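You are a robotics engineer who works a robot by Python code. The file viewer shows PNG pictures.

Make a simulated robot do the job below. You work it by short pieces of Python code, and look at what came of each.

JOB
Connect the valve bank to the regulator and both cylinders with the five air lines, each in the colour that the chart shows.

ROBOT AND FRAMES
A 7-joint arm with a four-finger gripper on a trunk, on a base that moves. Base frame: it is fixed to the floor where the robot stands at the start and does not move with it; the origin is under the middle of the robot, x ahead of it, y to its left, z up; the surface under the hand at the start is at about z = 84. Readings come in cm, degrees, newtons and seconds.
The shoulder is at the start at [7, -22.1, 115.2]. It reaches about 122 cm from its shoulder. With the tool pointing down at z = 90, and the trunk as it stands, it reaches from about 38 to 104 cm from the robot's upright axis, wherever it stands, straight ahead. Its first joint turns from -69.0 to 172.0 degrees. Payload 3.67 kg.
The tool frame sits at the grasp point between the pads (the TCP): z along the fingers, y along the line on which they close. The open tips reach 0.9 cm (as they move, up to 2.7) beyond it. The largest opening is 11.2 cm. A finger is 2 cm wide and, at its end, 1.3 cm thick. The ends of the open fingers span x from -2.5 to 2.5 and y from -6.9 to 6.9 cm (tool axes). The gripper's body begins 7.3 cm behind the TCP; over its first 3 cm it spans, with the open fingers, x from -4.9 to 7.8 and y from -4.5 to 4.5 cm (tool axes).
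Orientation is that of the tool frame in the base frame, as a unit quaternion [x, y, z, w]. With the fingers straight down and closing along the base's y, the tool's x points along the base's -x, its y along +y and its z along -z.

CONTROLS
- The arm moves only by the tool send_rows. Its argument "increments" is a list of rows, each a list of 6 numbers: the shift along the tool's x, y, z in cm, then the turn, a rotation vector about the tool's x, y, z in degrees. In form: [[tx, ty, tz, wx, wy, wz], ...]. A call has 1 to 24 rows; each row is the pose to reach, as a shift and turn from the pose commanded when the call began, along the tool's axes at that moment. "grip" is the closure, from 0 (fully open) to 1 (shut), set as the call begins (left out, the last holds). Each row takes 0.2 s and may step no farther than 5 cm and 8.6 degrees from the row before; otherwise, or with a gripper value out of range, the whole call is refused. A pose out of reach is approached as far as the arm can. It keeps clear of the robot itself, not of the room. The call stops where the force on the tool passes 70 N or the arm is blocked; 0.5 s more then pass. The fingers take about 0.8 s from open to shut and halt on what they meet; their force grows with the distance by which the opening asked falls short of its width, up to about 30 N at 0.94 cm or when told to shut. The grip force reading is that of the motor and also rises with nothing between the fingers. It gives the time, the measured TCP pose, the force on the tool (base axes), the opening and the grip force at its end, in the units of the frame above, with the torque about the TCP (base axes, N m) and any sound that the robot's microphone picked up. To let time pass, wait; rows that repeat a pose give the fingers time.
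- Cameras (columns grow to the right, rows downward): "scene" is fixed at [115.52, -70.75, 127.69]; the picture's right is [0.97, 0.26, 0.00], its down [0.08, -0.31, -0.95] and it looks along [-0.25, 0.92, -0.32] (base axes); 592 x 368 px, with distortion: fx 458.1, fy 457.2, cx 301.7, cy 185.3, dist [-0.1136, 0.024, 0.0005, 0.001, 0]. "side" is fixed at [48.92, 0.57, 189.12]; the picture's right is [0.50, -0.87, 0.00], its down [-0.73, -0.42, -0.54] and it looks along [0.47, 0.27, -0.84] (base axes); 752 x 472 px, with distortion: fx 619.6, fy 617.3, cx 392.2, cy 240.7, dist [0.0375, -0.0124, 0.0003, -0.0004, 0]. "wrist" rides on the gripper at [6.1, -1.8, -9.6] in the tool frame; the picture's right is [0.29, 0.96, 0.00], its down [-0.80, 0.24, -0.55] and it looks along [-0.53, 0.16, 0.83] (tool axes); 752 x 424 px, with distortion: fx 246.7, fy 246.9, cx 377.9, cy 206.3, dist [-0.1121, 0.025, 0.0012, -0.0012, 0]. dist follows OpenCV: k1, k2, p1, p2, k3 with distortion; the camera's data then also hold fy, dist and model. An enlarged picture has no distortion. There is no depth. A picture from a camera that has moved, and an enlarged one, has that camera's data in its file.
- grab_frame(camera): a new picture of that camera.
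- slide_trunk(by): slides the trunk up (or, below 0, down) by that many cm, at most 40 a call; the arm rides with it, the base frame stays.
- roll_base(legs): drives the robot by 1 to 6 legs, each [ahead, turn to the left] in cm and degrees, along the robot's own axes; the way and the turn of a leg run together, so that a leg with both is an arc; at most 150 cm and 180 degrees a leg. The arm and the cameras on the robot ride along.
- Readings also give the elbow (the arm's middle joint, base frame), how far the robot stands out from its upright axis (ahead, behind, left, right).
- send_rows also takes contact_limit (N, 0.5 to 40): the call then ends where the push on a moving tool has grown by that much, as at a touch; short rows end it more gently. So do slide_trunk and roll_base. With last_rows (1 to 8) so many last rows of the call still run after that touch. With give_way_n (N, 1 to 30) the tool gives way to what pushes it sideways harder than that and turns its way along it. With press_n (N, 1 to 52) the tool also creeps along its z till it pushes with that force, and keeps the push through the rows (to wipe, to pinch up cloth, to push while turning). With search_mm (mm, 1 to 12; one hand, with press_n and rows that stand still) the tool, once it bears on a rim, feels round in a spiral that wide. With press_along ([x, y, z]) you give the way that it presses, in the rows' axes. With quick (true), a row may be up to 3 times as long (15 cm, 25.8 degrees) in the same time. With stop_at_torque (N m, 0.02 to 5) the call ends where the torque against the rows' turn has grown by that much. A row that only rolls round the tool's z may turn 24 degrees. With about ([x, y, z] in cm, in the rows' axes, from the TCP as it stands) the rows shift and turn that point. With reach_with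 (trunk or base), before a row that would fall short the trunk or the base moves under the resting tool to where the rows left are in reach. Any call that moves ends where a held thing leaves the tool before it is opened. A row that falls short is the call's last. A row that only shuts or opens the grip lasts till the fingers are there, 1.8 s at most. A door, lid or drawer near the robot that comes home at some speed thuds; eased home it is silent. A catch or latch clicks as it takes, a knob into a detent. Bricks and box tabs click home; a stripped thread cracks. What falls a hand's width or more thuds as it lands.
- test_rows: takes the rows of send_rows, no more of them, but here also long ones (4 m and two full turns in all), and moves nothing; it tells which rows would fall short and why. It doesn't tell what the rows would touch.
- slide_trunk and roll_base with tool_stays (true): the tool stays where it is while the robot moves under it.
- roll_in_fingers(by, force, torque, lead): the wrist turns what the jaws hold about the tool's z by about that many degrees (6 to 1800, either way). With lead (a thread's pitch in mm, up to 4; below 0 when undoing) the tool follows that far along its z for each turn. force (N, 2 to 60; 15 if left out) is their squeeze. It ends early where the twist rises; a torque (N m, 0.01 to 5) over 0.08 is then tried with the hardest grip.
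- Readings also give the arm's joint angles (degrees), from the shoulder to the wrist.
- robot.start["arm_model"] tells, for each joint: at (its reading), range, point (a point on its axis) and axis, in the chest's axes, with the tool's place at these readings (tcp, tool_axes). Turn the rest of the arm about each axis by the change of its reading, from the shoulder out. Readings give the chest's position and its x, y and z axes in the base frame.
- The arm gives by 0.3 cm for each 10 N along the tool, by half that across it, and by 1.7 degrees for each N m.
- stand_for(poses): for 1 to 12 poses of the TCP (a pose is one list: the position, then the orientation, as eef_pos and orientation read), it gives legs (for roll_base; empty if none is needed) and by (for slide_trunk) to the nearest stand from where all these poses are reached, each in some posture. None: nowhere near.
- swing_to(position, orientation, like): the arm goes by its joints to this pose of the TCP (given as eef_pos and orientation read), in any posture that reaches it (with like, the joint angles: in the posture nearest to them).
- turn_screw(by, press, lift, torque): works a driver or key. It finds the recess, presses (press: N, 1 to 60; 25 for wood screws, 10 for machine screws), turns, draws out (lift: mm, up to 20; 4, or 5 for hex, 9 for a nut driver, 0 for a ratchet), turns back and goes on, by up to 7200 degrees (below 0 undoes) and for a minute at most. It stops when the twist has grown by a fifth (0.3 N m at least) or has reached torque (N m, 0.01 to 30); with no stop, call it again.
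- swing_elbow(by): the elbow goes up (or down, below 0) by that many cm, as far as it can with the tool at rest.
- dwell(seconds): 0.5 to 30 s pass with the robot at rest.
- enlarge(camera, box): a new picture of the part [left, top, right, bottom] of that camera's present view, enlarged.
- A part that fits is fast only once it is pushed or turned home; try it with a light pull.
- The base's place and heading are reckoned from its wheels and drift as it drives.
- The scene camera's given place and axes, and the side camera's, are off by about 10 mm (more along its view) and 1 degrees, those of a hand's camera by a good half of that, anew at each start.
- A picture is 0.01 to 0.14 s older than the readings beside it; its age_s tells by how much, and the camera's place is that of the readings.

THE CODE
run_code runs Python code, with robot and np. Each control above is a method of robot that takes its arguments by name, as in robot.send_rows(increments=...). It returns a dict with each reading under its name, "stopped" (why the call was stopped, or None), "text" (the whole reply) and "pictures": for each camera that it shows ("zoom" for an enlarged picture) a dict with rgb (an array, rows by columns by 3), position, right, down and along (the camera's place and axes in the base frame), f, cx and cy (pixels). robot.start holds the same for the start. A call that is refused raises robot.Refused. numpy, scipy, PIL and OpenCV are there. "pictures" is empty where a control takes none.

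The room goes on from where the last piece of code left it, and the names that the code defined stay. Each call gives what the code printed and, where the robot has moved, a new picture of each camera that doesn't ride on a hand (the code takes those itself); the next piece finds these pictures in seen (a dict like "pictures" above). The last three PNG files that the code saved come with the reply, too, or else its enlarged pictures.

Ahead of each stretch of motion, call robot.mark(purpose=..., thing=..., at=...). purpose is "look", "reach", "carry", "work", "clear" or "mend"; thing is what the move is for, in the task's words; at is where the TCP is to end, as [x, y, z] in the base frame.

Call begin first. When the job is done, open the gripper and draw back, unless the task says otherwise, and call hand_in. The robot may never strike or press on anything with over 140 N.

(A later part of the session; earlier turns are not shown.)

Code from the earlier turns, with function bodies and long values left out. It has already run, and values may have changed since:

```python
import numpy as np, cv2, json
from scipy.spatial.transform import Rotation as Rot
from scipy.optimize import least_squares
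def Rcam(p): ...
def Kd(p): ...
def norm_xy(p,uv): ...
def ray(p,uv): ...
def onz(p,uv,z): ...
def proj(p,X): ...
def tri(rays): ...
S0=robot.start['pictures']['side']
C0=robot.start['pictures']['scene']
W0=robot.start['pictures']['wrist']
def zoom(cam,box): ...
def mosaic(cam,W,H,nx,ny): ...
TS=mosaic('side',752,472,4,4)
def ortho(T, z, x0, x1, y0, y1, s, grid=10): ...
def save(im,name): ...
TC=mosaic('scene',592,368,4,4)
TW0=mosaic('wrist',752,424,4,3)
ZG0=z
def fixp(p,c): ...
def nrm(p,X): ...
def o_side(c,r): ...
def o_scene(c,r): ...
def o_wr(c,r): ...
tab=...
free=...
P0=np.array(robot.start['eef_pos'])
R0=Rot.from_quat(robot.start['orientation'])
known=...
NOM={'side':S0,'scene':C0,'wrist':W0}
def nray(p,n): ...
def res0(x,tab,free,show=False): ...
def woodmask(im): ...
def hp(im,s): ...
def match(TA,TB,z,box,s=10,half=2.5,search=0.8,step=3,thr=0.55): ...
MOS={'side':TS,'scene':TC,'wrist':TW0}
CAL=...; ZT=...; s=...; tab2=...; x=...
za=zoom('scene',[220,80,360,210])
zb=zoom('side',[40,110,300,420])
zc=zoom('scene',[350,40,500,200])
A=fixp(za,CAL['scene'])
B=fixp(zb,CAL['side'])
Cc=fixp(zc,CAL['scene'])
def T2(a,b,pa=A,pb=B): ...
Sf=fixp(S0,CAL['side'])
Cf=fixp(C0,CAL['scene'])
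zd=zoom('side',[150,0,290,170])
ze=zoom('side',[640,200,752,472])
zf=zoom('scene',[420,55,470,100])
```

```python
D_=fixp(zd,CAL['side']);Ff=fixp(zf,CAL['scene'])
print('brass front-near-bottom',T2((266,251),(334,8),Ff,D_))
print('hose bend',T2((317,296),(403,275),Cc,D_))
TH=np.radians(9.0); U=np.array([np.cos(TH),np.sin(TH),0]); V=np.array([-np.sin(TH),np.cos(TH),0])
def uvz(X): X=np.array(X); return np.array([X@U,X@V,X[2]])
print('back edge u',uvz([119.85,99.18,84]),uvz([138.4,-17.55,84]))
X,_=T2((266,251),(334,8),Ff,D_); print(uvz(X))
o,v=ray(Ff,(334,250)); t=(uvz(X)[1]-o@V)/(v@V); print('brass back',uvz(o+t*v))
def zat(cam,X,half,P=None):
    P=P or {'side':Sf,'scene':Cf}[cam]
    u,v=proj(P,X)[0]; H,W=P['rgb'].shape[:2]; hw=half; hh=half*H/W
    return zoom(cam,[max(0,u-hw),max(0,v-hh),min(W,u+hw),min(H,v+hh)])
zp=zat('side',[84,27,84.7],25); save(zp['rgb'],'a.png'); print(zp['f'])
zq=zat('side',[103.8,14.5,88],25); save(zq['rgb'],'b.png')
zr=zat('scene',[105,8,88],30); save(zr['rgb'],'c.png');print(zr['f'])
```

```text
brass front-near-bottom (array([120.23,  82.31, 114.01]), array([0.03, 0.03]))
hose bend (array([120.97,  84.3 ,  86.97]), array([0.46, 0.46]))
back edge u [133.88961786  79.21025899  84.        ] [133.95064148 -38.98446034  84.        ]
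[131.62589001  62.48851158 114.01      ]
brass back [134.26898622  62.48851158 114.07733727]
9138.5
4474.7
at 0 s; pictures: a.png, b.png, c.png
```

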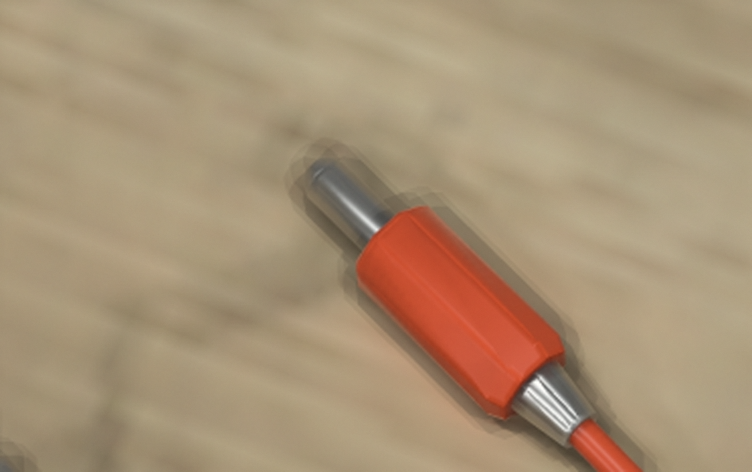

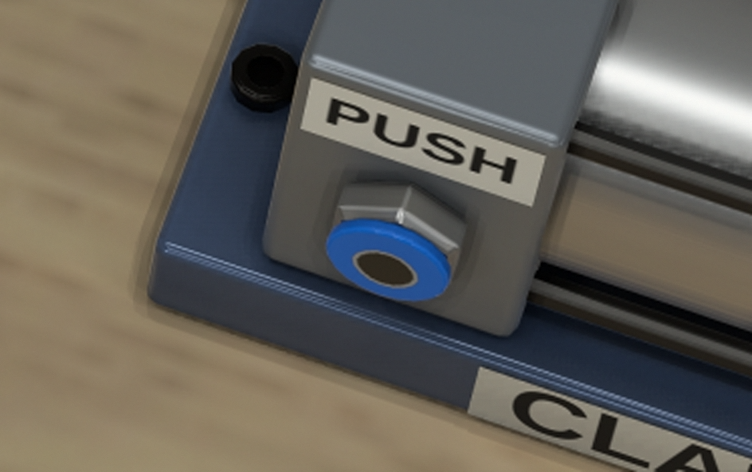

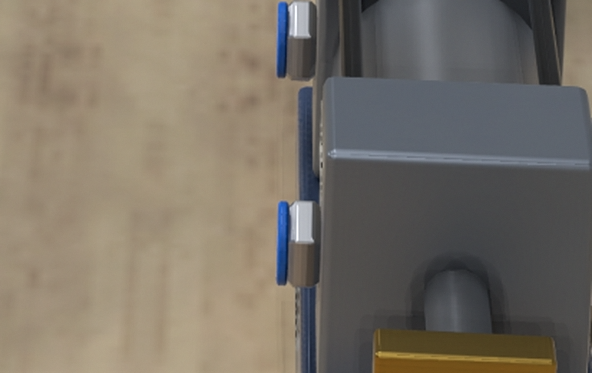

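```python
AM=robot.start['arm_model']
AX=np.array(AM['axis']);AX/=np.linalg.norm(AX,axis=1)[:,None];PT=np.array(AM['point']);Q0=np.array(AM['at']);RNG=np.array(AM['range'])
TA=np.array(AM['tool_axes']).T
def rod(a,t):
    K=np.array([[0,-a[2],a[1]],[a[2],0,-a[0]],[-a[1],a[0],0]]);return np.eye(3)+np.sin(t)*K+(1-np.cos(t))*K@K
def fk(q):
    R=np.eye(3);t=np.zeros(3);pts=[];axs=[]
    for i in range(7):
        pts.append(R@PT[i]+t);axs.append(R@AX[i])
        Ri=rod(AX[i],np.radians(q[i]-Q0[i])); t=t+R@(PT[i]-Ri@PT[i]); R=R@Ri
    return R@np.array(AM['tcp'])+t,R@TA,np.array(pts),np.array(axs)
def ik(p,R,q,qref=None,n=60,w=0.05):
    q=np.array(q,float)
    for it in range(n):
        pp,RR,pts,axs=fk(q)
        e=np.r_[p-pp,30*Rot.from_matrix(R@RR.T).as_rotvec()]
        J=np.vstack([np.cross(axs,pp-pts).T,30*axs.T])
        Ji=J.T@np.linalg.inv(J@J.T+1.0*np.eye(6))
        dq=Ji@e
        if qref is not None: dq+=(np.eye(7)-Ji@J)@np.radians(qref-q)*w*(it<n-8)
        dq=np.degrees(dq); dq*=min(1,15/(np.abs(dq).max()+1e-9))
        q=np.clip(q+dq,RNG[:,0],RNG[:,1])
        if qref is None and np.linalg.norm(e)<0.01: break
    return q,np.linalg.norm(e)
RUV=Rot.from_euler('z',TH).as_matrix()
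def toolR(psi,pitch=0,roll=0):
    # plug heading psi (deg); pitch>0 leans the hand toward the tip; roll>0 leans it to the plug's right
    return (Rot.from_euler('z',psi,degrees=True)*Rot.from_euler('x',roll,degrees=True)*Rot.from_euler('y',pitch,degrees=True)*Rot.from_quat([0,1,0,0])).as_matrix()
poses={'o1a':([81,14,87],66,0,0),'o2a':([89,-9.5,87],136,0,0),'o2b':([85,-13.5,87],136,0,0),'b2a':([121,-10,87],81,0,0),'b2b':([126.5,-10.5,87],81,0,0),
'k1':([118,8,87],-79,0,0),'k2':([123,8.5,87],-79,0,0),'b1a':([126,56.5,87],81,0,0),'cpull':([101,-11,90],0,0,0),'2B':([101,12.5,90],0,0,0),'P':([101,28.5,90],0,0,0),'ejpush':([101,52.3,90],0,0,15),'reg':([101,62.4,90],0,8,25)}
def eval_stand(u0,v0,h,zc,show=True):
    Rb=Rot.from_euler('z',h,degrees=True).as_matrix(); c=np.array([u0,v0,zc])
    for k,(p,psi,pi,ro) in poses.items():
        q=Q0.copy(); q[6]=np.clip(10-(psi-h),-170,170)
        q,e=ik(Rb.T@(np.array(p)-c),Rb.T@toolR(psi,pi,ro),q,q.copy())
        pts=fk(q)[2]@Rb.T+c
        print(k,round(e,2),q.round(0),'elbow',pts[3].round(0),'wr',pts[5].round(0))
for st in [(31,42,0,128),(31,34,20,128)]:
    print(st); eval_stand(*st)
```

```text
(31, 42, 0, 128)
o1a 0.0 [128.   5.  -5. 132. -13.   4. -61.] elbow [ 81.  15. 157.] wr [ 81.  14. 109.]
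o2a 0.0 [ 131.   29.  -15.  112.  -27.  -14. -142.] elbow [ 74.  -6. 155.] wr [ 89.  -9. 109.]
o2b 0.0 [ 134.   33.  -20.  114.  -30.  -13. -144.] elbow [ 71. -10. 155.] wr [ 85. -13. 109.]
b2a 0.0 [108.  26.   6.  60. -18. -48. -91.] elbow [ 84.  -2. 139.] wr [121. -10. 109.]
b2b 0.0 [100.  24.  10.  44. -16. -56. -94.] elbow [ 86.  -0. 133.] wr [127. -10. 109.]
k1 0.0 [114.  14.   5.  77. -17. -38.  81.] elbow [ 86.   8. 145.] wr [118.   8. 109.]
k2 0.0 [109.  13.   7.  66. -16. -44.  81.] elbow [ 87.   9. 141.] wr [123.   8. 109.]
b1a 0.0 [ 97. -19.  12.  37. -12. -60. -55.] elbow [ 87.  38. 130.] wr [126.  57. 109.]
cpull 0.0 [128.  30.  -7.  97. -25. -29.  -6.] elbow [ 75.  -7. 153.] wr [101. -11. 112.]
2B 0.0 [127.  10.  -0. 107. -16. -20.   7.] elbow [ 81.  11. 156.] wr [101.  12. 112.]
P 0.0 [127.  -4.   7. 107.  -9. -20.  15.] elbow [ 82.  24. 156.] wr [101.  28. 112.]
ejpush 0.0 [122.  -9.  22.  99.   0. -19.  19.] elbow [ 83.  29. 153.] wr [101.  47. 111.]
reg 0.0 [115.  -7.  31.  90.   4. -27.  15.] elbow [ 86.  28. 147.] wr [104.  53. 110.]
(31, 34, 20, 128)
o1a 0.0 [128.  14. -16. 141. -17.  14. -50.] elbow [ 89.  17. 157.] wr [ 81.  14. 109.]
o2a 0.0 [ 142.   39.  -35.  123.  -35.   -5. -131.] elbow [ 82.  -8. 157.] wr [ 89.  -9. 109.]
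o2b 0.0 [ 146.   43.  -42.  125.  -38.   -4. -135.] elbow [ 79. -11. 157.] wr [ 85. -13. 109.]
b2a 0.0 [123.  45.  -6.  78. -28. -39. -81.] elbow [ 89.  -8. 145.] wr [121. -10. 109.]
b2b 0.0 [116.  45.  -1.  67. -25. -45. -85.] elbow [ 90.  -7. 141.] wr [127. -10. 109.]
k1 0.0 [123.  31.  -5.  90. -25. -30.  91.] elbow [ 91.   4. 149.] wr [118.   8. 109.]
k2 0.0 [119.  31.  -1.  82. -23. -36.  90.] elbow [ 93.   4. 146.] wr [123.   8. 109.]
b1a 0.0 [104.  -2.  11.  54. -12. -51. -48.] elbow [ 92.  36. 137.] wr [126.  57. 109.]
cpull 0.0 [143.  43. -28. 109. -34. -21.   3.] elbow [ 81. -10. 156.] wr [101. -11. 112.]
2B 0.0 [133.  22. -13. 118. -24. -13.  19.] elbow [ 87.   9. 158.] wr [101.  12. 112.]
P 0.0 [130.   9.  -2. 116. -16. -14.  27.] elbow [ 87.  23. 158.] wr [101.  28. 112.]
ejpush 0.0 [124.   5.  15. 106.  -7. -13.  31.] elbow [ 89.  28. 154.] wr [101.  47. 111.]
reg 0.0 [116.   9.  26.  96.  -4. -20.  26.] elbow [ 92.  26. 148.] wr [104.  53. 110.]
at 0 s; pictures: none, as the robot has not moved
```

```python
a=zoom('scene',[0,100,250,368]); save(a['rgb'],'a.png')
b=zoom('side',[0,300,260,472]); save(b['rgb'],'b.png')
c=zoom('wrist',[100,0,752,200]); save(c['rgb'],'c.png')
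```

```text
at 0 s; pictures: a.png, b.png, c.png
```

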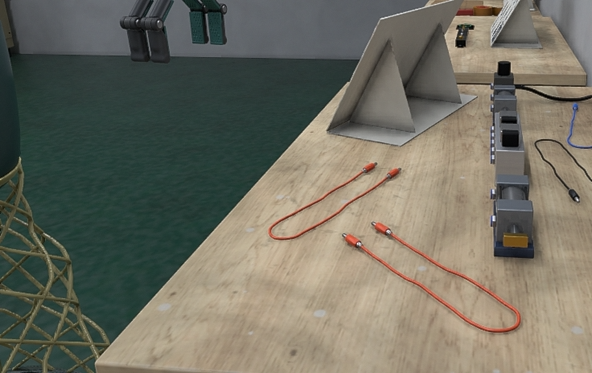

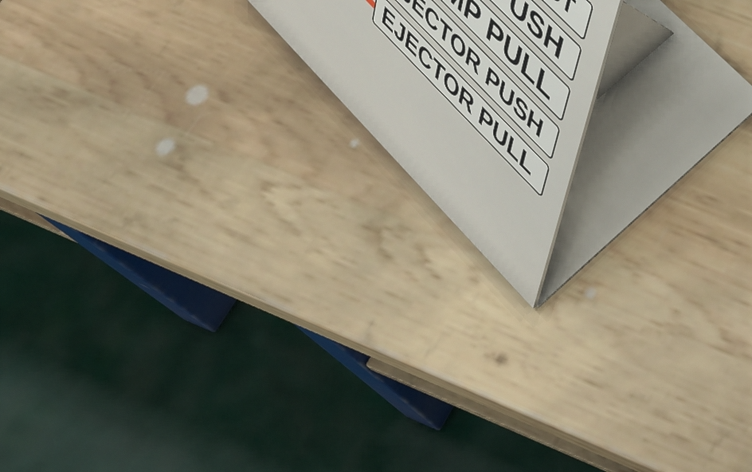

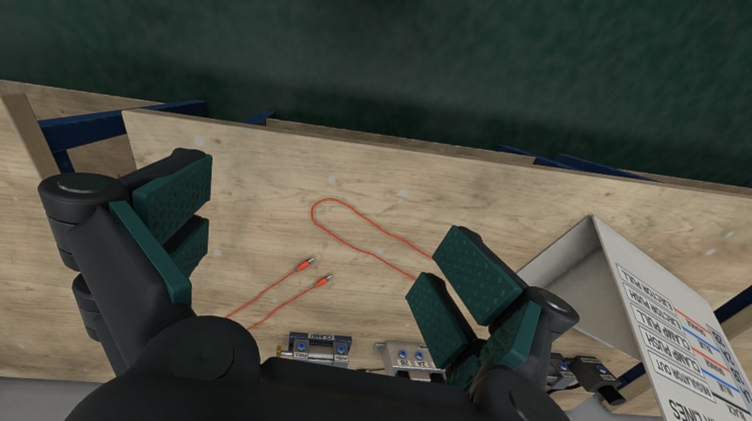

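```python
def W(u,v,z): return U*u+V*v+np.array([0,0,z])
def zat(cam,X,half_cm):
    P={'side':fixp(S0,CAL['side']),'scene':fixp(C0,CAL['scene'])}[cam]
    u,v=proj(P,X)[0]; H,Wd=P['rgb'].shape[:2]; hh=max(half_cm*P['f']/np.linalg.norm(np.array(X)-P['position']),10); hw=hh*Wd/H
    return fixp(zoom(cam,[max(0,u-hw),max(0,v-hh),min(Wd,u+hw),min(H,v+hh)]),CAL[cam])
def cmask(im,col):
    f=cv2.GaussianBlur(im.astype(np.float32),(0,0),1.0)+1;r,g,b=f[...,0],f[...,1],f[...,2]
    if col=='orange': return (r/g>1.75)&(r>60)
    if col=='blue': return (b/r>1.6)&(b>60)&(b/g>1.25)
    if col=='black': return (f.max(2)<62)
def comp(mask,uv,k):
    m=cv2.morphologyEx(mask.astype(np.uint8),cv2.MORPH_OPEN,cv2.getStructuringElement(cv2.MORPH_ELLIPSE,(k|1,k|1)))
    n,lab,st,ce=cv2.connectedComponentsWithStats(m)
    if n<2: return None
    ys,xs=np.nonzero(lab); i=np.argmin((xs-uv[0])**2+(ys-uv[1])**2); return lab==lab[ys[i],xs[i]]
def dirv(h,p=0): h,p=np.radians([h,p]); return np.array([np.cos(h)*np.cos(p),np.sin(h)*np.cos(p),np.sin(p)])
def sleeve_pts(c,d,L=2.6,w=1.3):
    e1=np.cross([0,0,1],d);e1/=np.linalg.norm(e1);e2=np.cross(d,e1);a=np.radians(22.5+45*np.arange(8));r=w/2/np.cos(np.pi/8)
    ring=np.outer(np.cos(a),e1)+np.outer(np.sin(a),e2)
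    return np.vstack([c+s*d*(L/2-0.1)+ring*r for s in(-1,1)]+[c+s*d*L/2+ring*(r-0.1) for s in(-1,1)])
def sdist(poly,pts):
    h=cv2.convexHull(poly.astype(np.float32),returnPoints=False).ravel(); P=poly[h]; E=np.roll(P,-1,0)-P
    N=np.c_[E[:,1],-E[:,0]];N/=np.linalg.norm(N,axis=1)[:,None]+1e-12
    if np.mean(np.sum((P-P.mean(0))*N,1))<0:N=-N
    return np.max(np.einsum('ijk,jk->ij',pts[:,None]-P[None],N),1)
def fit_plug(pics,col,c0,h0,z=None,dims=None,p0=0,show=None):
    obs=[]
    for p in pics:
        sc=p['f']/np.linalg.norm(c0-p['position'])
        m=comp(cmask(p['rgb'],col),proj(p,c0)[0],int(0.22*sc) if col!='black' else int(0.45*sc))
        ct=max(cv2.findContours(m.astype(np.uint8),cv2.RETR_EXTERNAL,cv2.CHAIN_APPROX_NONE)[0],key=len)
        hull=cv2.convexHull(ct)[:,0].astype(float); ct=ct[:,0].astype(float); ct=ct[sdist(hull,ct)>-0.03*sc]
        obs.append((p,ct[::max(1,len(ct)//80)],sc))
    def un(x): return np.array([x[0],x[1],x[2] if z is None else z]),dirv(x[3],x[4] if z is None else 0),(dims or (x[5],x[6]))
    def res(x):
        c,d,dm=un(x); S=sleeve_pts(c,d,*dm)
        return np.concatenate([(sdist(proj(p,S),ct)+0.5)/sc for p,ct,sc in obs]+[(x-x0)*np.array([1e-3,1e-3,1e-2,1e-5,1e-4,1e-3,1e-3])])
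    x0=np.r_[c0,h0,p0,2.6,1.3]
    if z is not None:
        p,ct,sc=obs[0]; x0[:3]=onz(p,(ct.max(0)+ct.min(0))/2,z)
    s=least_squares(res,x0,loss='cauchy',f_scale=0.03,x_scale=[1,1,1,30,30,1,1]); c,d,dm=un(s.x)
    if show is not None:
        for p,ct,sc in obs:
            im=p['rgb'].copy(); cv2.polylines(im,[cv2.convexHull(proj(p,sleeve_pts(c,d,*dm)).astype(np.float32)).round().astype(np.int32)],True,(0,255,0),1)
            cv2.line(im,*[tuple(int(round(t)) for t in a) for a in proj(p,[c+d*1.3,c+d*2.5])],(255,0,255),1)
            show.append(crop(im,proj(p,c)[0],3.2*sc))
    return dict(c=c,h=s.x[3],p=s.x[4],dims=np.round(dm,2),err=np.median(np.abs(s.fun)).round(3))
def crop(im,uv,half,size=260):
    M=np.array([[size/2/half,0,size/2-uv[0]*size/2/half],[0,size/2/half,size/2-uv[1]*size/2/half]]); return cv2.warpAffine(im,M,(size,size),flags=cv2.INTER_AREA)
def sheet(ims,name,n=5):
    ims=list(ims)
    while len(ims)%n and len(ims)>n: ims.append(np.zeros_like(ims[0]))
    save(np.vstack([np.hstack(ims[i:i+n]) for i in range(0,len(ims),n)]),name)
PL={'o1a':('orange',(336,378),75),'o1b':('orange',(362,358),75),'o2a':('orange',(478,394),145),'o2b':('orange',(494,422),145),'b2a':('blue',(525,243),90),'b2b':('blue',(536,224),90),'k1':('black',(452,233),-70),'k2':('black',(456,212),-70),'b1a':('blue',(243,138),90),'b1b':('blue',(258,123),90)}
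Sf=fixp(S0,CAL['side']);PLUG={};sh=[]
for k,(col,uv,h) in PL.items():
    c0=onz(Sf,uv,ZT+.65); pics=[zat('side',c0,4),zat('scene',c0,4)]
    f=fit_plug(pics,col,c0,h,z=ZT+0.65,show=sh); PLUG[k]=f; print(k,f['c'].round(2),uvz(f['c']).round(2),round(f['h'],1),f['dims'],f['err'])
sheet(sh,'a.png',4)
```

```text
o1a [78.47 27.2  84.77] [81.76 14.59 84.77] 75.5 [2.54 1.12] 0.019
o1b [83.67 25.81 84.77] [86.68 12.4  84.77] 76.5 [2.56 1.09] 0.026
o2a [88.56  5.37 84.77] [88.31 -8.55 84.77] 146.7 [2.5  1.12] 0.019
o2b [85.62  0.87 84.77] [ 84.7  -12.53  84.77] 146.4 [2.52 1.13] 0.022
b2a [121.17  11.25  84.77] [121.43  -7.85  84.77] 89.2 [2.55 1.1 ] 0.019
b2b [126.56  11.08  84.77] [126.74  -8.85  84.77] 89.0 [ 2.41 -0.92] 0.018
k1 [116.    24.55  84.77] [118.41   6.1   84.77] -65.5 [2.56 0.98] 0.059
k2 [121.1   26.21  84.77] [123.71   6.95  84.77] -70.3 [2.32 1.12] 0.017
b1a [114.98  76.79  84.77] [125.58  57.85  84.77] 89.2 [2.61 1.08] 0.022
b1b [120.37  76.64  84.77] [130.88  56.87  84.77] 89.4 [2.65 1.07] 0.024
at 0 s; pictures: a.png
```

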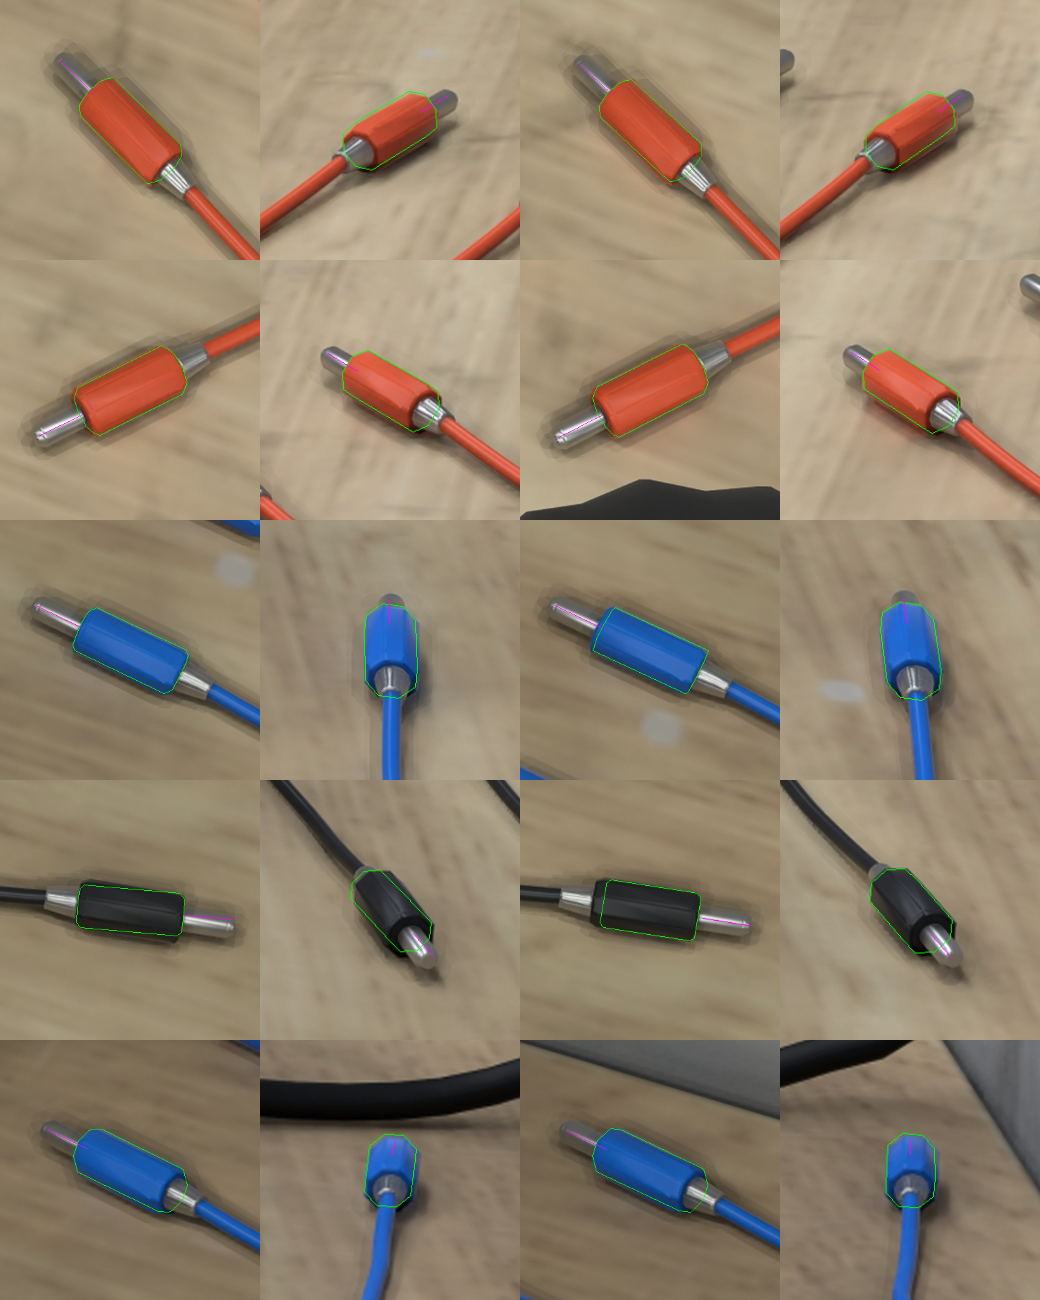

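```python
DIMS=(2.5,1.15)
def port_uv(p,X,show=None):
    sc=p['f']/np.linalg.norm(X-p['position']); uv0=proj(p,X)[0]
    m=cmask(p['rgb'],'blue').astype(np.uint8)
    cs,hi=cv2.findContours(m,cv2.RETR_CCOMP,cv2.CHAIN_APPROX_NONE); best=None
    for c,h in zip(cs,hi[0]):
        if h[3]>=0 and len(c)>12 and cv2.contourArea(c)>0.08*sc*sc:
            e=cv2.fitEllipse(c); d=np.linalg.norm(np.subtract(e[0],uv0))
            if d<1.6*sc and (best is None or d<best[0]): best=(d,e)
    if show is not None:
        im=p['rgb'].copy()
        if best: cv2.ellipse(im,best[1],(0,255,0),1)
        show.append(crop(im,uv0,2*sc))
    return None if best is None else np.array(best[1][0])
PV={'reg':63.26,'ejPush':52.93,'ejPull':43.9,'P':28.5,'1A':24.5,'1B':20.5,'2A':16.5,'2B':12.48,'clPush':-1.95,'clPull':-11.03}
sh=[];PRAY={};WF=[fixp(p,CAL['wrist']) for p in TW0]
for k,v in PV.items():
    X=W(104.8,v,88); p=zat('side',X,2.5); uv=port_uv(p,X,sh); PRAY[k]=ray(p,uv)
    print(k,uvz(onz(p,uv,88)).round(2),end=' ')
    if k in('reg','ejPush','2A','2B','clPush','clPull'):
        u_,v_=proj(fixp(W0,CAL['wrist']),X)[0]; pw=fixp(zoom('wrist',[u_-30,v_-17,u_+30,v_+17]),CAL['wrist']); uw=port_uv(pw,X,sh)
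        if uw is not None: Y,e=tri([PRAY[k],ray(pw,uw)]); print(uvz(Y).round(2),np.round(e,2),end='')
    print()
sheet(sh,'a.png',4)
sh=[]
for k,v in PV.items():
    X=W(104.8,v,88); p=zat('scene',X,2.5); im=p['rgb'].copy(); sc=p['f']/np.linalg.norm(X-p['position'])
    o,d=PRAY[k]; X=o+d*(88-o[2])/d[2]
    ring=[X+0.8*(V*np.cos(a)+np.array([0,0,1])*np.sin(a)) for a in np.linspace(0,6.283,40)]
    cv2.polylines(im,[proj(p,ring).round().astype(np.int32)],True,(255,0,0),1); sh.append(crop(im,proj(p,X)[0],1.6*sc))
sheet(sh,'b.png',5)
```

```text
reg [104.52  63.27  88.  ] [104.43  63.17  88.15] [0. 0.]
ejPush [104.5  52.8  88. ] [104.42  52.71  88.16] [0. 0.]
ejPull [104.5   43.83  88.  ] 
P [104.47  28.38  88.  ] 
1A [104.46  24.39  88.  ] 
1B [104.46  20.4   88.  ] 
2A [104.46  16.41  88.  ] [104.37  16.38  88.16] [0. 0.]
2B [104.45  12.43  88.  ] [104.36  12.4   88.15] [0.01 0.01]
clPush [104.43  -2.03  88.  ] [104.34  -2.04  88.16] [0.01 0.01]
clPull [104.42 -11.01  88.  ] [104.33 -11.    88.16] [0. 0.]
at 0 s; pictures: a.png, b.png
```

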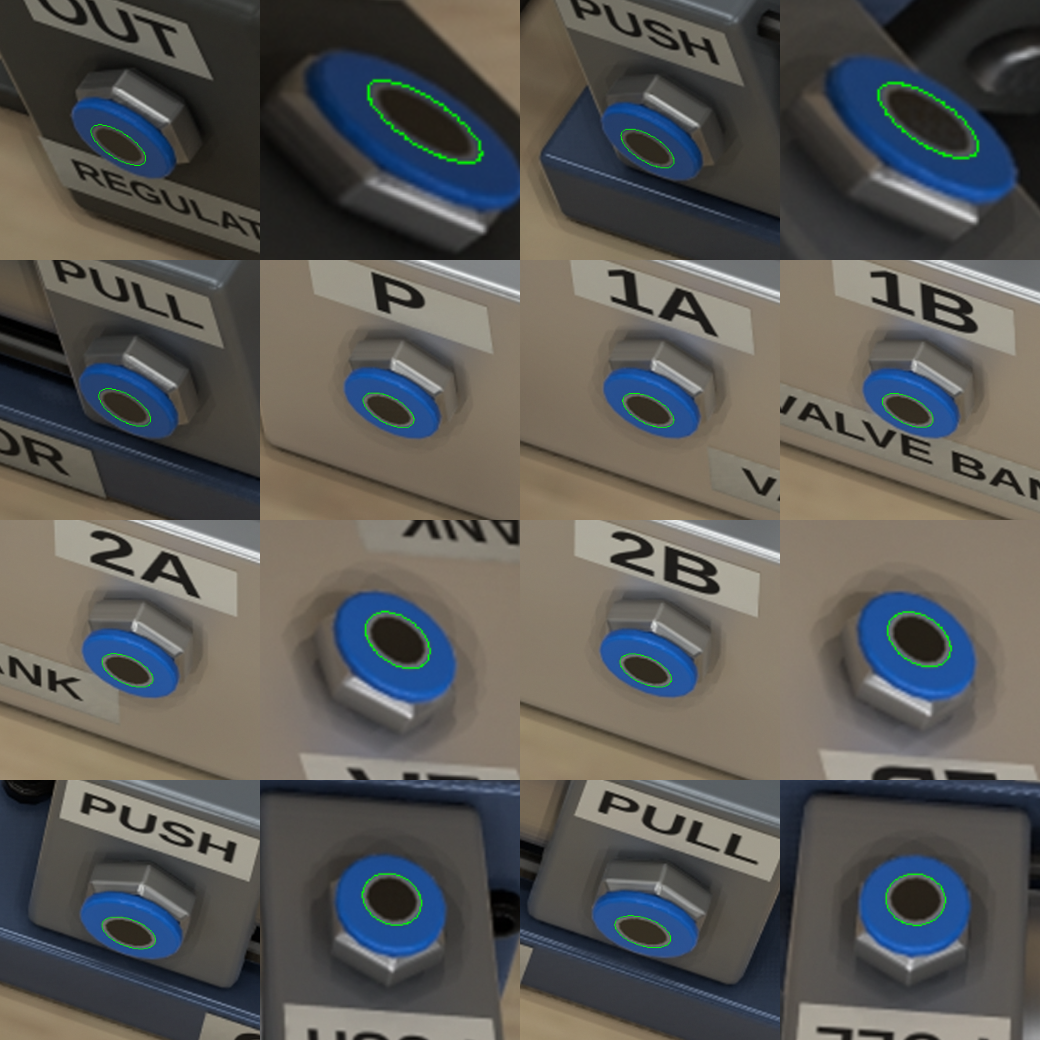

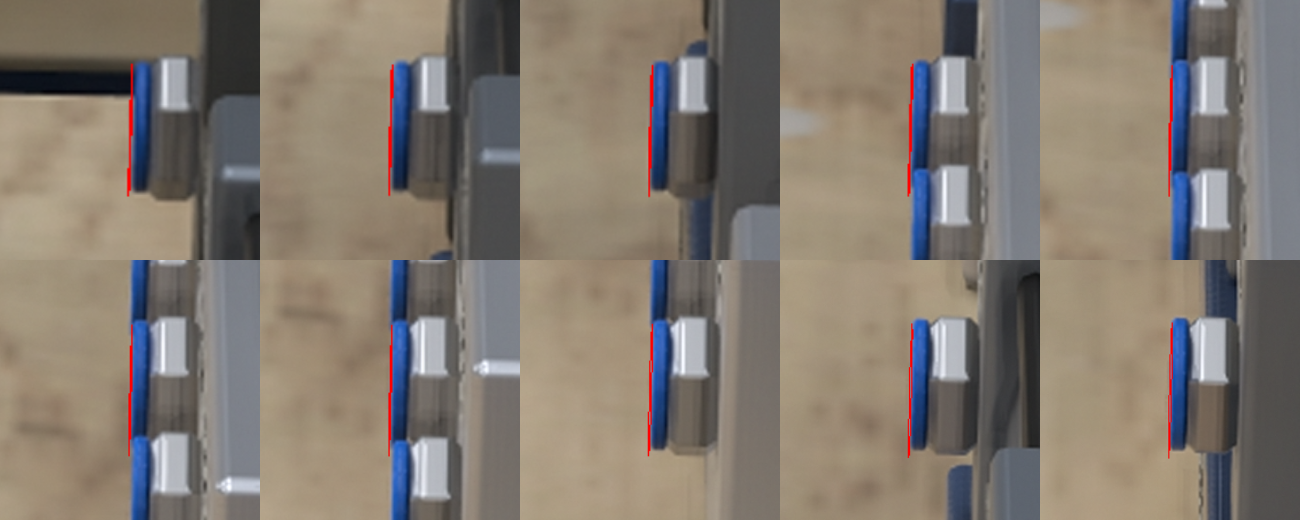

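```python
PORT={k:o+d*(88.08-o[2])/d[2] for k,(o,d) in PRAY.items()}
def legs_end(legs):
    x=y=h=0
    for a,t in legs:
        t=np.radians(t); c=a*np.sinc(t/2/np.pi); x+=c*np.cos(h+t/2); y+=c*np.sin(h+t/2); h+=t
    return np.array([x,y,np.degrees(h)])
tg=W(28,33,0)
s=least_squares(lambda p:legs_end([[10,p[0]],[p[1],29-p[0]]])[:2]-tg[:2],[85,35]).x
legs=[[10,float(s[0])],[float(s[1]),float(29-s[0])]]; print(legs,legs_end(legs))
def show(r):
    print('t',r['clock'],'pos',r['eef_pos'],'uvz',uvz(r['eef_pos']).round(2),'F',r['wrist_force'],'gap',r['finger_gap'],'gf',r['gripper_force'],'q',r['joint angles'],'stopped',r['stopped'])
robot.mark(purpose='reach',thing='orange air line',at=[79.0,65.8,125.0])
r=robot.slide_trunk(by=12); show(r)
r=robot.roll_base(legs=legs); print(r['text'])
LAST=r
```

```text
[[10, 94.28091601998673], [36.53966369273196, -65.28091601998673]] [22.49293619 36.97388026 29.        ]
t 2.0 pos [63.54, -2.31, 124.86] uvz [ 62.4  -12.22 124.86] F [0.6, -1.1, 0.2] gap 11.23 gf 0.0 q [159.6, -1.0, 22.6, 110.5, -8.8, -50.6, 27.2] stopped None
clock: 9.6
eef_pos: [78.44, 66.8, 125.0]
orientation: [-0.257, 0.967, 0.001, 0.0]
wrist_force: [0.1, 0.1, 0.1]
torque: [-0.02, 0.04, 0.04]
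finger_gap: 11.23
gripper_force: 0.0
joint angles: [159.6, -1.0, 22.6, 110.4, -8.7, -50.6, 27.1]
elbow: [56.41, 34.05, 174.77]
trunk travel left (down, up): [-72.0, 12.0]
robot x, y, heading: [22.18, 37.14, 30.0]
stands out: [70.4, 28.0, 30.0, 30.0]
chest position: [22.18, 37.25, 127.17]
chest axes: [[0.8687, 0.4953, -0.0004], [-0.4953, 0.8687, 0.0003], [0.0005, -0.0001, 1.0]]
at 10 s; pictures: scene, side
```

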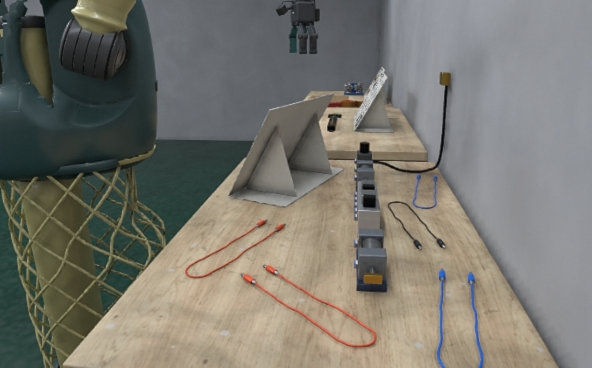

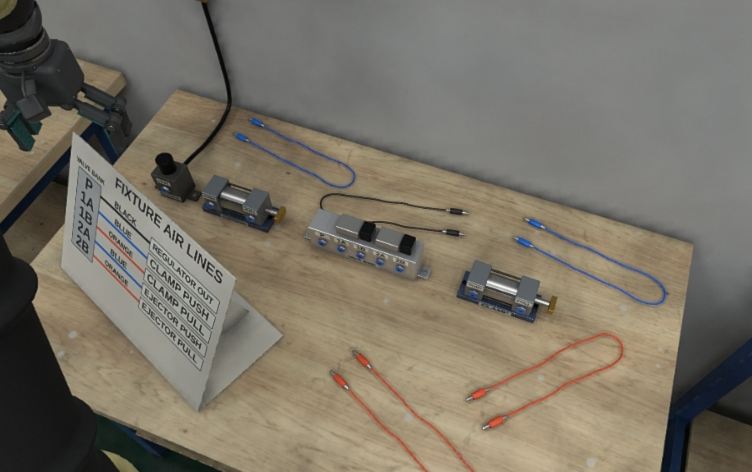

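```python
FS=[fixp(p,CAL['side']) for p in TS]; FC=[fixp(p,CAL['scene']) for p in TC]
T1=mosaic('wrist',752,424,4,3)
save(ortho([fixp(p,CAL['wrist']) for p in T1],ZT,45,140,-25,105,8),'a.png')
w=robot.grab_frame(camera='wrist'); save(w['pictures']['wrist']['rgb'],'b.png'); print(w['text'])
```

```text
taken
at 10 s; pictures: a.png, b.png
```

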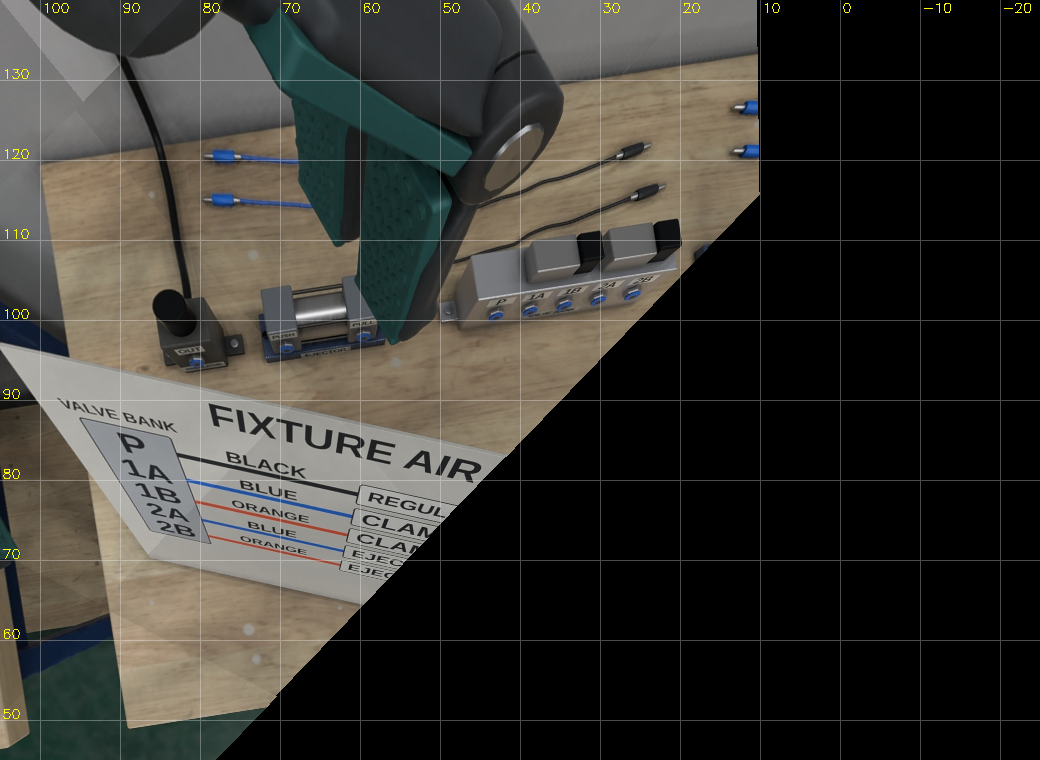

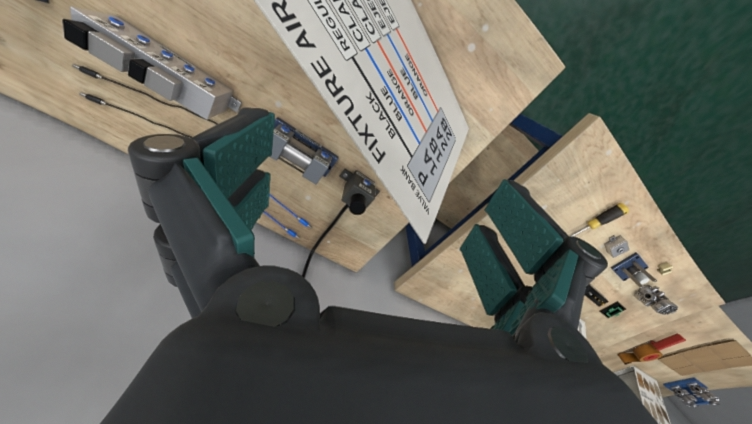

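```python
G=np.zeros(6); GC=np.array([100.,35,88])
def gR(G): return Rot.from_rotvec(np.radians(G[3:])).as_matrix()
def r2m(X,G_=None):
    g=G if G_ is None else G_; return gR(g)@(np.array(X,float)-GC)+GC+g[:3]
def m2r(X): return gR(G).T@(np.array(X,float)-GC-G[:3])+GC
def fixw(p,c=None,G_=None,e=None):
    g=G if G_ is None else G_
    q=fixp(p,CAL['wrist'] if c is None else c)
    if e is not None: q=fixp(q,e)
    q['position']=r2m(q['position'],g); q['right'],q['down'],q['along']=Rcam(q)@gR(g).T; return q
def pnp(p,X,N):
    def res(e):
        q=fixw(p,e=e); Xc=(X-q['position'])@Rcam(q).T
        return np.r_[((Xc[:,:2]/Xc[:,2:]-N)*Xc[:,2:]).ravel()/0.03,e/1.0]
    s=least_squares(res,np.zeros(6),loss='cauchy',f_scale=1.5); return s.x,s.fun[:-6].reshape(-1,2)*0.03
def locate(T,box=(48,138,-30,100),search=1.2,step=3.5,ports=()):
    e=np.zeros(6)
    for it in range(2):
        Fw=[fixw(p,e=e) for p in T]
        M=match(FS,Fw,ZT,box,search=search if it==0 else 0.5,step=step)+match(FC,Fw,ZT,box,search=search if it==0 else 0.5,step=step*1.5,thr=0.7)
        X=[m[0] for m in M];N=[nrm(Fw[0],m[1]) for m in M]
        for k in ports:
            for p in Fw:
                u_,v_=proj(p,PORT[k])[0]
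                if 15<u_<737 and 15<v_<405:
                    uw=port_uv(p,PORT[k])
                    if uw is not None: X+=[PORT[k]]*2;N+=[norm_xy(p,uw)[0]]*2;break
        X=np.array(X);N=np.array(N)
        e,rr=pnp(T[0],X,N)
    ok=np.linalg.norm(rr,axis=1)<0.12
    print('locate n',len(X),ok.sum(),'e',e.round(2),'rms',rr[ok].std().round(3))
    return dict(p={k:v for k,v in T[0].items() if k!='rgb'},X=X[ok],N=N[ok],e=e)
V0=locate(TW0,ports=('reg','ejPush','2A','2B','clPush','clPull')); V1=locate(T1,ports=('reg','ejPush','ejPull','P','1A','1B','2A','2B'))
VIEWS=[V1]; EXTRA=[]
def solve():
    global G
    vs=[V0]+VIEWS
    def res(x):
        c=x[:6];g=x[6:12];g0=np.r_[x[12:14],g[2:5],x[14]]; r=[]
        for i,v in enumerate(vs):
            e=x[15+6*i:21+6*i]; q=fixw(v['p'],c,g0 if i==0 else g,e); Xc=(v['X']-q['position'])@Rcam(q).T
            r+=[((Xc[:,:2]/Xc[:,2:]-v['N'])*Xc[:,2:]).ravel()/0.04/np.sqrt(max(1,len(Xc)/15)),e/[.07,.07,.07,.12,.12,.12]]
        r+=[c/[.3,.3,.5,.35,.35,.35],g/[1.5,1.5,.5,.08,.08,1.5],x[12:15]/[.3,.3,.2]]
        for f in EXTRA: r.append(np.atleast_1d(f(c,g)))
        return np.concatenate(r)
    s=least_squares(res,np.r_[CAL['wrist'],G,np.zeros(3+6*len(vs))]); x=s.x
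    sd=np.sqrt(np.diag(np.linalg.inv(s.jac.T@s.jac)))
    CAL['wrist']=x[:6];G=x[6:12]
    print('handeye',x[:6].round(2),sd[:6].round(2));print('G',G.round(2),sd[6:12].round(2)); print(x[15:].reshape(-1,6).round(2))
solve()
```

```text
locate n 173 169 e [-0.03  0.01  0.01 -0.01 -0.02  0.01] rms 0.023
locate n 130 126 e [-0.44  0.15  0.05 -0.03 -0.01  0.09] rms 0.026
handeye [-0.03  0.04 -0.13  0.51 -0.05 -0.43] [0.22 0.23 0.32 0.11 0.13 0.16]
G [ 0.28 -0.2   0.16  0.03 -0.02 -0.08] [0.29 0.25 0.33 0.06 0.07 0.22]
[[-0.    0.   -0.    0.04 -0.01 -0.05]
 [-0.    0.   -0.    0.02  0.01  0.  ]]
at 10 s; pictures: none, as the robot has not moved
```

```python
from scipy.spatial.transform import Slerp
CMD=[np.array(LAST['eef_pos'],float),Rot.from_quat(LAST['orientation']).as_matrix()]
def cur(): return r2m(CMD[0]),gR(G)@CMD[1]
def meas(r=None):
    r=r or LAST; return r2m(r['eef_pos']),gR(G)@Rot.from_quat(r['orientation']).as_matrix()
def plan(wps,vmax=4.2,amax=7.5,blend=5,acc=1.6,vend=None):
    p0,R0_=cur(); P=[p0]+[np.array(w[0],float) for w in wps]; Rs=[R0_]+[w[1] for w in wps]
    vm=[w[2] if len(w)>2 else vmax for w in wps]
    n=len(P)-1; sl=Slerp(np.arange(n+1),Rot.from_matrix(np.array(Rs)))
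    L=[np.linalg.norm(P[i+1]-P[i]) for i in range(n)]
    ts=np.linspace(0,n,n*200+1); X=np.array([np.interp(ts,np.arange(n+1),np.array(P)[:,k]) for k in range(3)]).T
    for i in range(1,n):
        b=blend[i-1] if hasattr(blend,'__len__') else blend
        if b<=0 or min(L[i-1],L[i])<1e-6: continue
        fa=min(0.5 if i>1 else 0.8,b/L[i-1]);fb=min(0.5 if i<n-1 else 0.8,b/L[i]); m=(ts>=i-fa)&(ts<=i+fb); tt=ts[m]
        s=np.where(tt<i,0.5*(tt-(i-fa))/fa,0.5+0.5*(tt-i)/fb)[:,None]
        X[m]=(1-s)**2*(P[i]+(P[i-1]-P[i])*fa)+2*s*(1-s)*P[i]+s**2*(P[i]+(P[i+1]-P[i])*fb)
    RR=sl(ts); dx=np.linalg.norm(np.diff(X,axis=0),axis=1); da=np.degrees((RR[1:]*RR[:-1].inv()).magnitude())
    ds=np.maximum(np.maximum(dx,da*vmax/amax),1e-7); v=np.array(vm)[np.minimum((ts[:-1]+1e-9).astype(int),n-1)].astype(float)
    v[0]=min(v[0],0.5); v[-1]=min(v[-1],0.3 if vend is None else vend)
    for i in range(1,len(v)): v[i]=min(v[i],np.sqrt(v[i-1]**2+2*acc*ds[i]))
    for i in range(len(v)-2,-1,-1): v[i]=min(v[i],np.sqrt(v[i+1]**2+2*acc*ds[i]))
    T=np.r_[0,np.cumsum(ds/v)]; N=int(np.ceil(T[-1])); tq=np.interp(np.arange(1,N+1)*T[-1]/N,T,ts)
    return [(np.array([np.interp(t,ts,X[:,k]) for k in range(3)]),sl(t).as_matrix()) for t in tq]
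def rows_of(ps):
    return [[round(float(a),4) for a in np.r_[CMD[1].T@(m2r(p)-CMD[0]),np.degrees(Rot.from_matrix(CMD[1].T@gR(G).T@R).as_rotvec())]] for p,R in ps]
def send(ps,alpha=0.3,**kw):
    global LAST
    while ps:
        k=len(ps) if len(ps)<=24 else int(np.ceil(len(ps)/np.ceil(len(ps)/24)))
        part,ps=ps[:k],ps[k:]
        r=robot.send_rows(increments=rows_of(part),**kw); LAST=r; kw.pop('grip',None)
        pm,Rm=np.array(r['eef_pos']),Rot.from_quat(r['orientation']).as_matrix()
        if r['stopped']: CMD[:]=[pm,Rm]; print(r['text']); break
        pc,Rc=m2r(part[-1][0]),gR(G).T@part[-1][1]; dv=Rot.from_matrix(Rm@Rc.T).as_rotvec()
        print(' err',(RUV.T@(pm-pc)).round(2),np.degrees(dv).round(2))
        CMD[:]=[pc+alpha*(pm-pc),Rot.from_rotvec(alpha*dv).as_matrix()@Rc]
        ex=[l for l in r['text'].split('\n') if l.split(':')[0] not in robot.start]
        if ex: print('  ',ex)
    show(r); return r
def go(wps,grip=None,vmax=4.2,blend=5,alpha=0.3,**kw):
    if grip is not None: kw['grip']=grip
    return send(plan(wps,vmax=vmax,blend=blend),alpha=alpha,**kw)
def test(wps):
    print(robot.test_rows(increments=rows_of([(w[0],w[1]) for w in wps]))['text'])
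def mark(pu,th,X): robot.mark(purpose=pu,thing=th,at=[round(float(a),1) for a in m2r(X)])
Z=np.array([0,0,1.])
def grasp_pose(f,pitch=0):
    d=dirv(f['h']); p=f['c']-1.6*d; p[2]=ZT+2.82; return p,toolR(f['h'],pitch)
for k in PLUG:
    if k in('k1','k2','b2b'): continue
pg,Rg=grasp_pose(PLUG['o1b'])
wps=[(W(87,20,118),toolR(60)),(pg+Z*17,Rg),(pg+Z*6,Rg)]
test(wps); ps=plan(wps,blend=9); print(len(ps)); print(np.array([uvz(p) for p,R in ps]).round(1))
mark('reach','orange air line',pg)
r=send(ps,grip=0.72)
w=robot.grab_frame(camera='wrist'); save(w['pictures']['wrist']['rgb'],'b.png')
```

```text
every row is in reach
17
[[ 88.2  52.5 125. ]
 [ 88.1  50.  124.4]
 [ 87.9  46.2 123.6]
 [ 87.8  42.1 122.7]
 [ 87.6  38.  121.9]
 [ 87.5  33.9 121. ]
 [ 87.4  29.9 120.1]
 [ 87.2  25.8 119.1]
 [ 87.   22.1 117.3]
 [ 86.8  18.7 114.9]
 [ 86.6  16.  111.7]
 [ 86.4  13.9 108.2]
 [ 86.2  12.3 104.3]
 [ 86.1  11.3 100.3]
 [ 86.1  10.9  96.4]
 [ 86.1  10.9  93.9]
 [ 86.1  10.9  92.9]]
 err [-0.1  -0.13 -0.02] [-0.48 -0.12 -0.36]
   ["joints allow a turn about the tool's z of: [320.0, -180.0]"]
t 13.5 pos [82.96, 24.28, 92.77] uvz [85.74 11.   92.77] F [-1.2, -0.3, -0.2] gap 3.14 gf 0.1 q [141.6, 21.7, -17.6, 134.5, -65.3, -6.0, -8.7] stopped None
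at 13 s; pictures: scene, side, b.png
```

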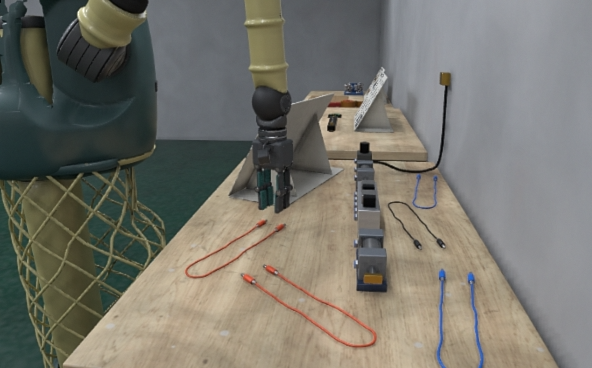

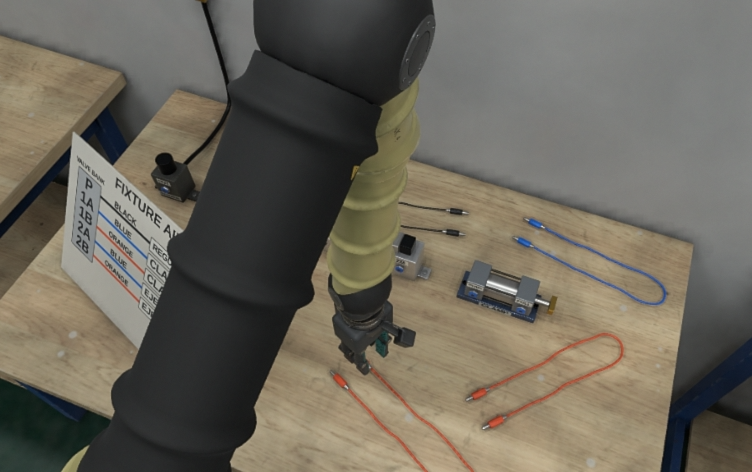

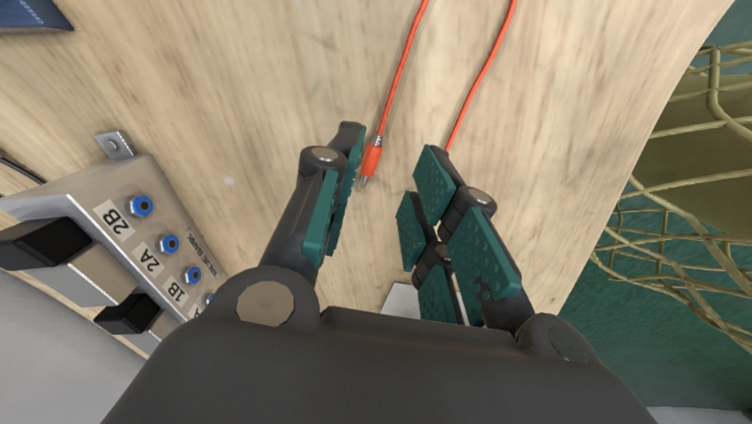

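```python
def wmos(nx=3,ny=2,box=(0,0,752,330)):
    T=[];w=(box[2]-box[0])/nx;h=(box[3]-box[1])/ny
    for j in range(ny):
        for i in range(nx): T.append(zoom('wrist',[box[0]+i*w,box[1]+j*h,box[0]+(i+1)*w,box[1]+(j+1)*h]))
    return T
def here(ports=(),rad=28,T=None):
    T=T or wmos(); p=fixw(T[0])['position']
    return locate(T,box=(max(48,p[0]-rad),min(138,p[0]+rad),max(-30,p[1]-rad),min(100,p[1]+rad)),step=2.5,ports=ports)
V2=here(ports=('2B','2A','1B')); VIEWS.append(V2); solve()
pm,Rm=meas()
zs=zat('scene',pm+Rm@[0,0,0.5],4.5)
zw=zoom('wrist',[290,100,500,290]); zwf=fixw(zw)
def fingers_overlay(p,pm,Rm,gap,tip=2.7):
    im=p['rgb'].copy()
    for sy in(-1,1):
        for x0,x1 in((-2.5,-0.5),(0.5,2.5)):
            Pq=[pm+Rm@np.array([x_,sy*gap/2,z_]) for x_,z_ in((x0,tip-3),(x0,tip),(x1,tip),(x1,tip-3))]
            cv2.polylines(im,[proj(p,Pq).round().astype(np.int32)],False,(255,0,0) if sy>0 else (255,255,0),1)
    return im
save(cv2.resize(fingers_overlay(zs,pm,Rm,3.14),None,fx=2,fy=2),'a.png'); save(cv2.resize(fingers_overlay(zwf,pm,Rm,3.14),None,fx=2,fy=2),'b.png')
print(fit_plug([zwf],'orange',PLUG['o1b']['c'],76,z=ZT+.6,dims=DIMS),PLUG['o1b'])
print(np.array(zw['position'])-LAST['eef_pos'], Rot.from_quat(LAST['orientation']).inv().apply(np.array(zw['position'])-LAST['eef_pos']))
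```

```text
locate n 127 124 e [ 0.08  0.39  0.19 -0.12 -0.07  0.05] rms 0.016
handeye [-0.35  0.19  0.04  0.48 -0.11 -0.37] [0.14 0.2  0.29 0.09 0.11 0.14]
G [-0.12 -0.1   0.25  0.03 -0.03 -0.12] [0.14 0.14 0.32 0.06 0.07 0.16]
[[ 0.01 -0.01  0.    0.06 -0.01 -0.04]
 [-0.04 -0.03 -0.    0.02  0.03 -0.03]
 [ 0.01  0.05 -0.   -0.02 -0.03  0.02]]
{'c': array([83.68074146, 25.77608602, 84.72038126]), 'h': np.float64(75.208552626115), 'p': np.float64(0.0), 'dims': array([2.5 , 1.15]), 'err': np.float64(0.011)} {'c': array([83.67427016, 25.80511954, 84.77038126]), 'h': np.float64(76.47537471387926), 'p': np.float64(1.7702775779601033e-17), 'dims': array([2.56, 1.09]), 'err': np.float64(0.026)}
[ 0.44 -6.37  9.69] [ 6.15900362 -1.98457024 -9.63300345]
at 13 s; pictures: a.png, b.png
```

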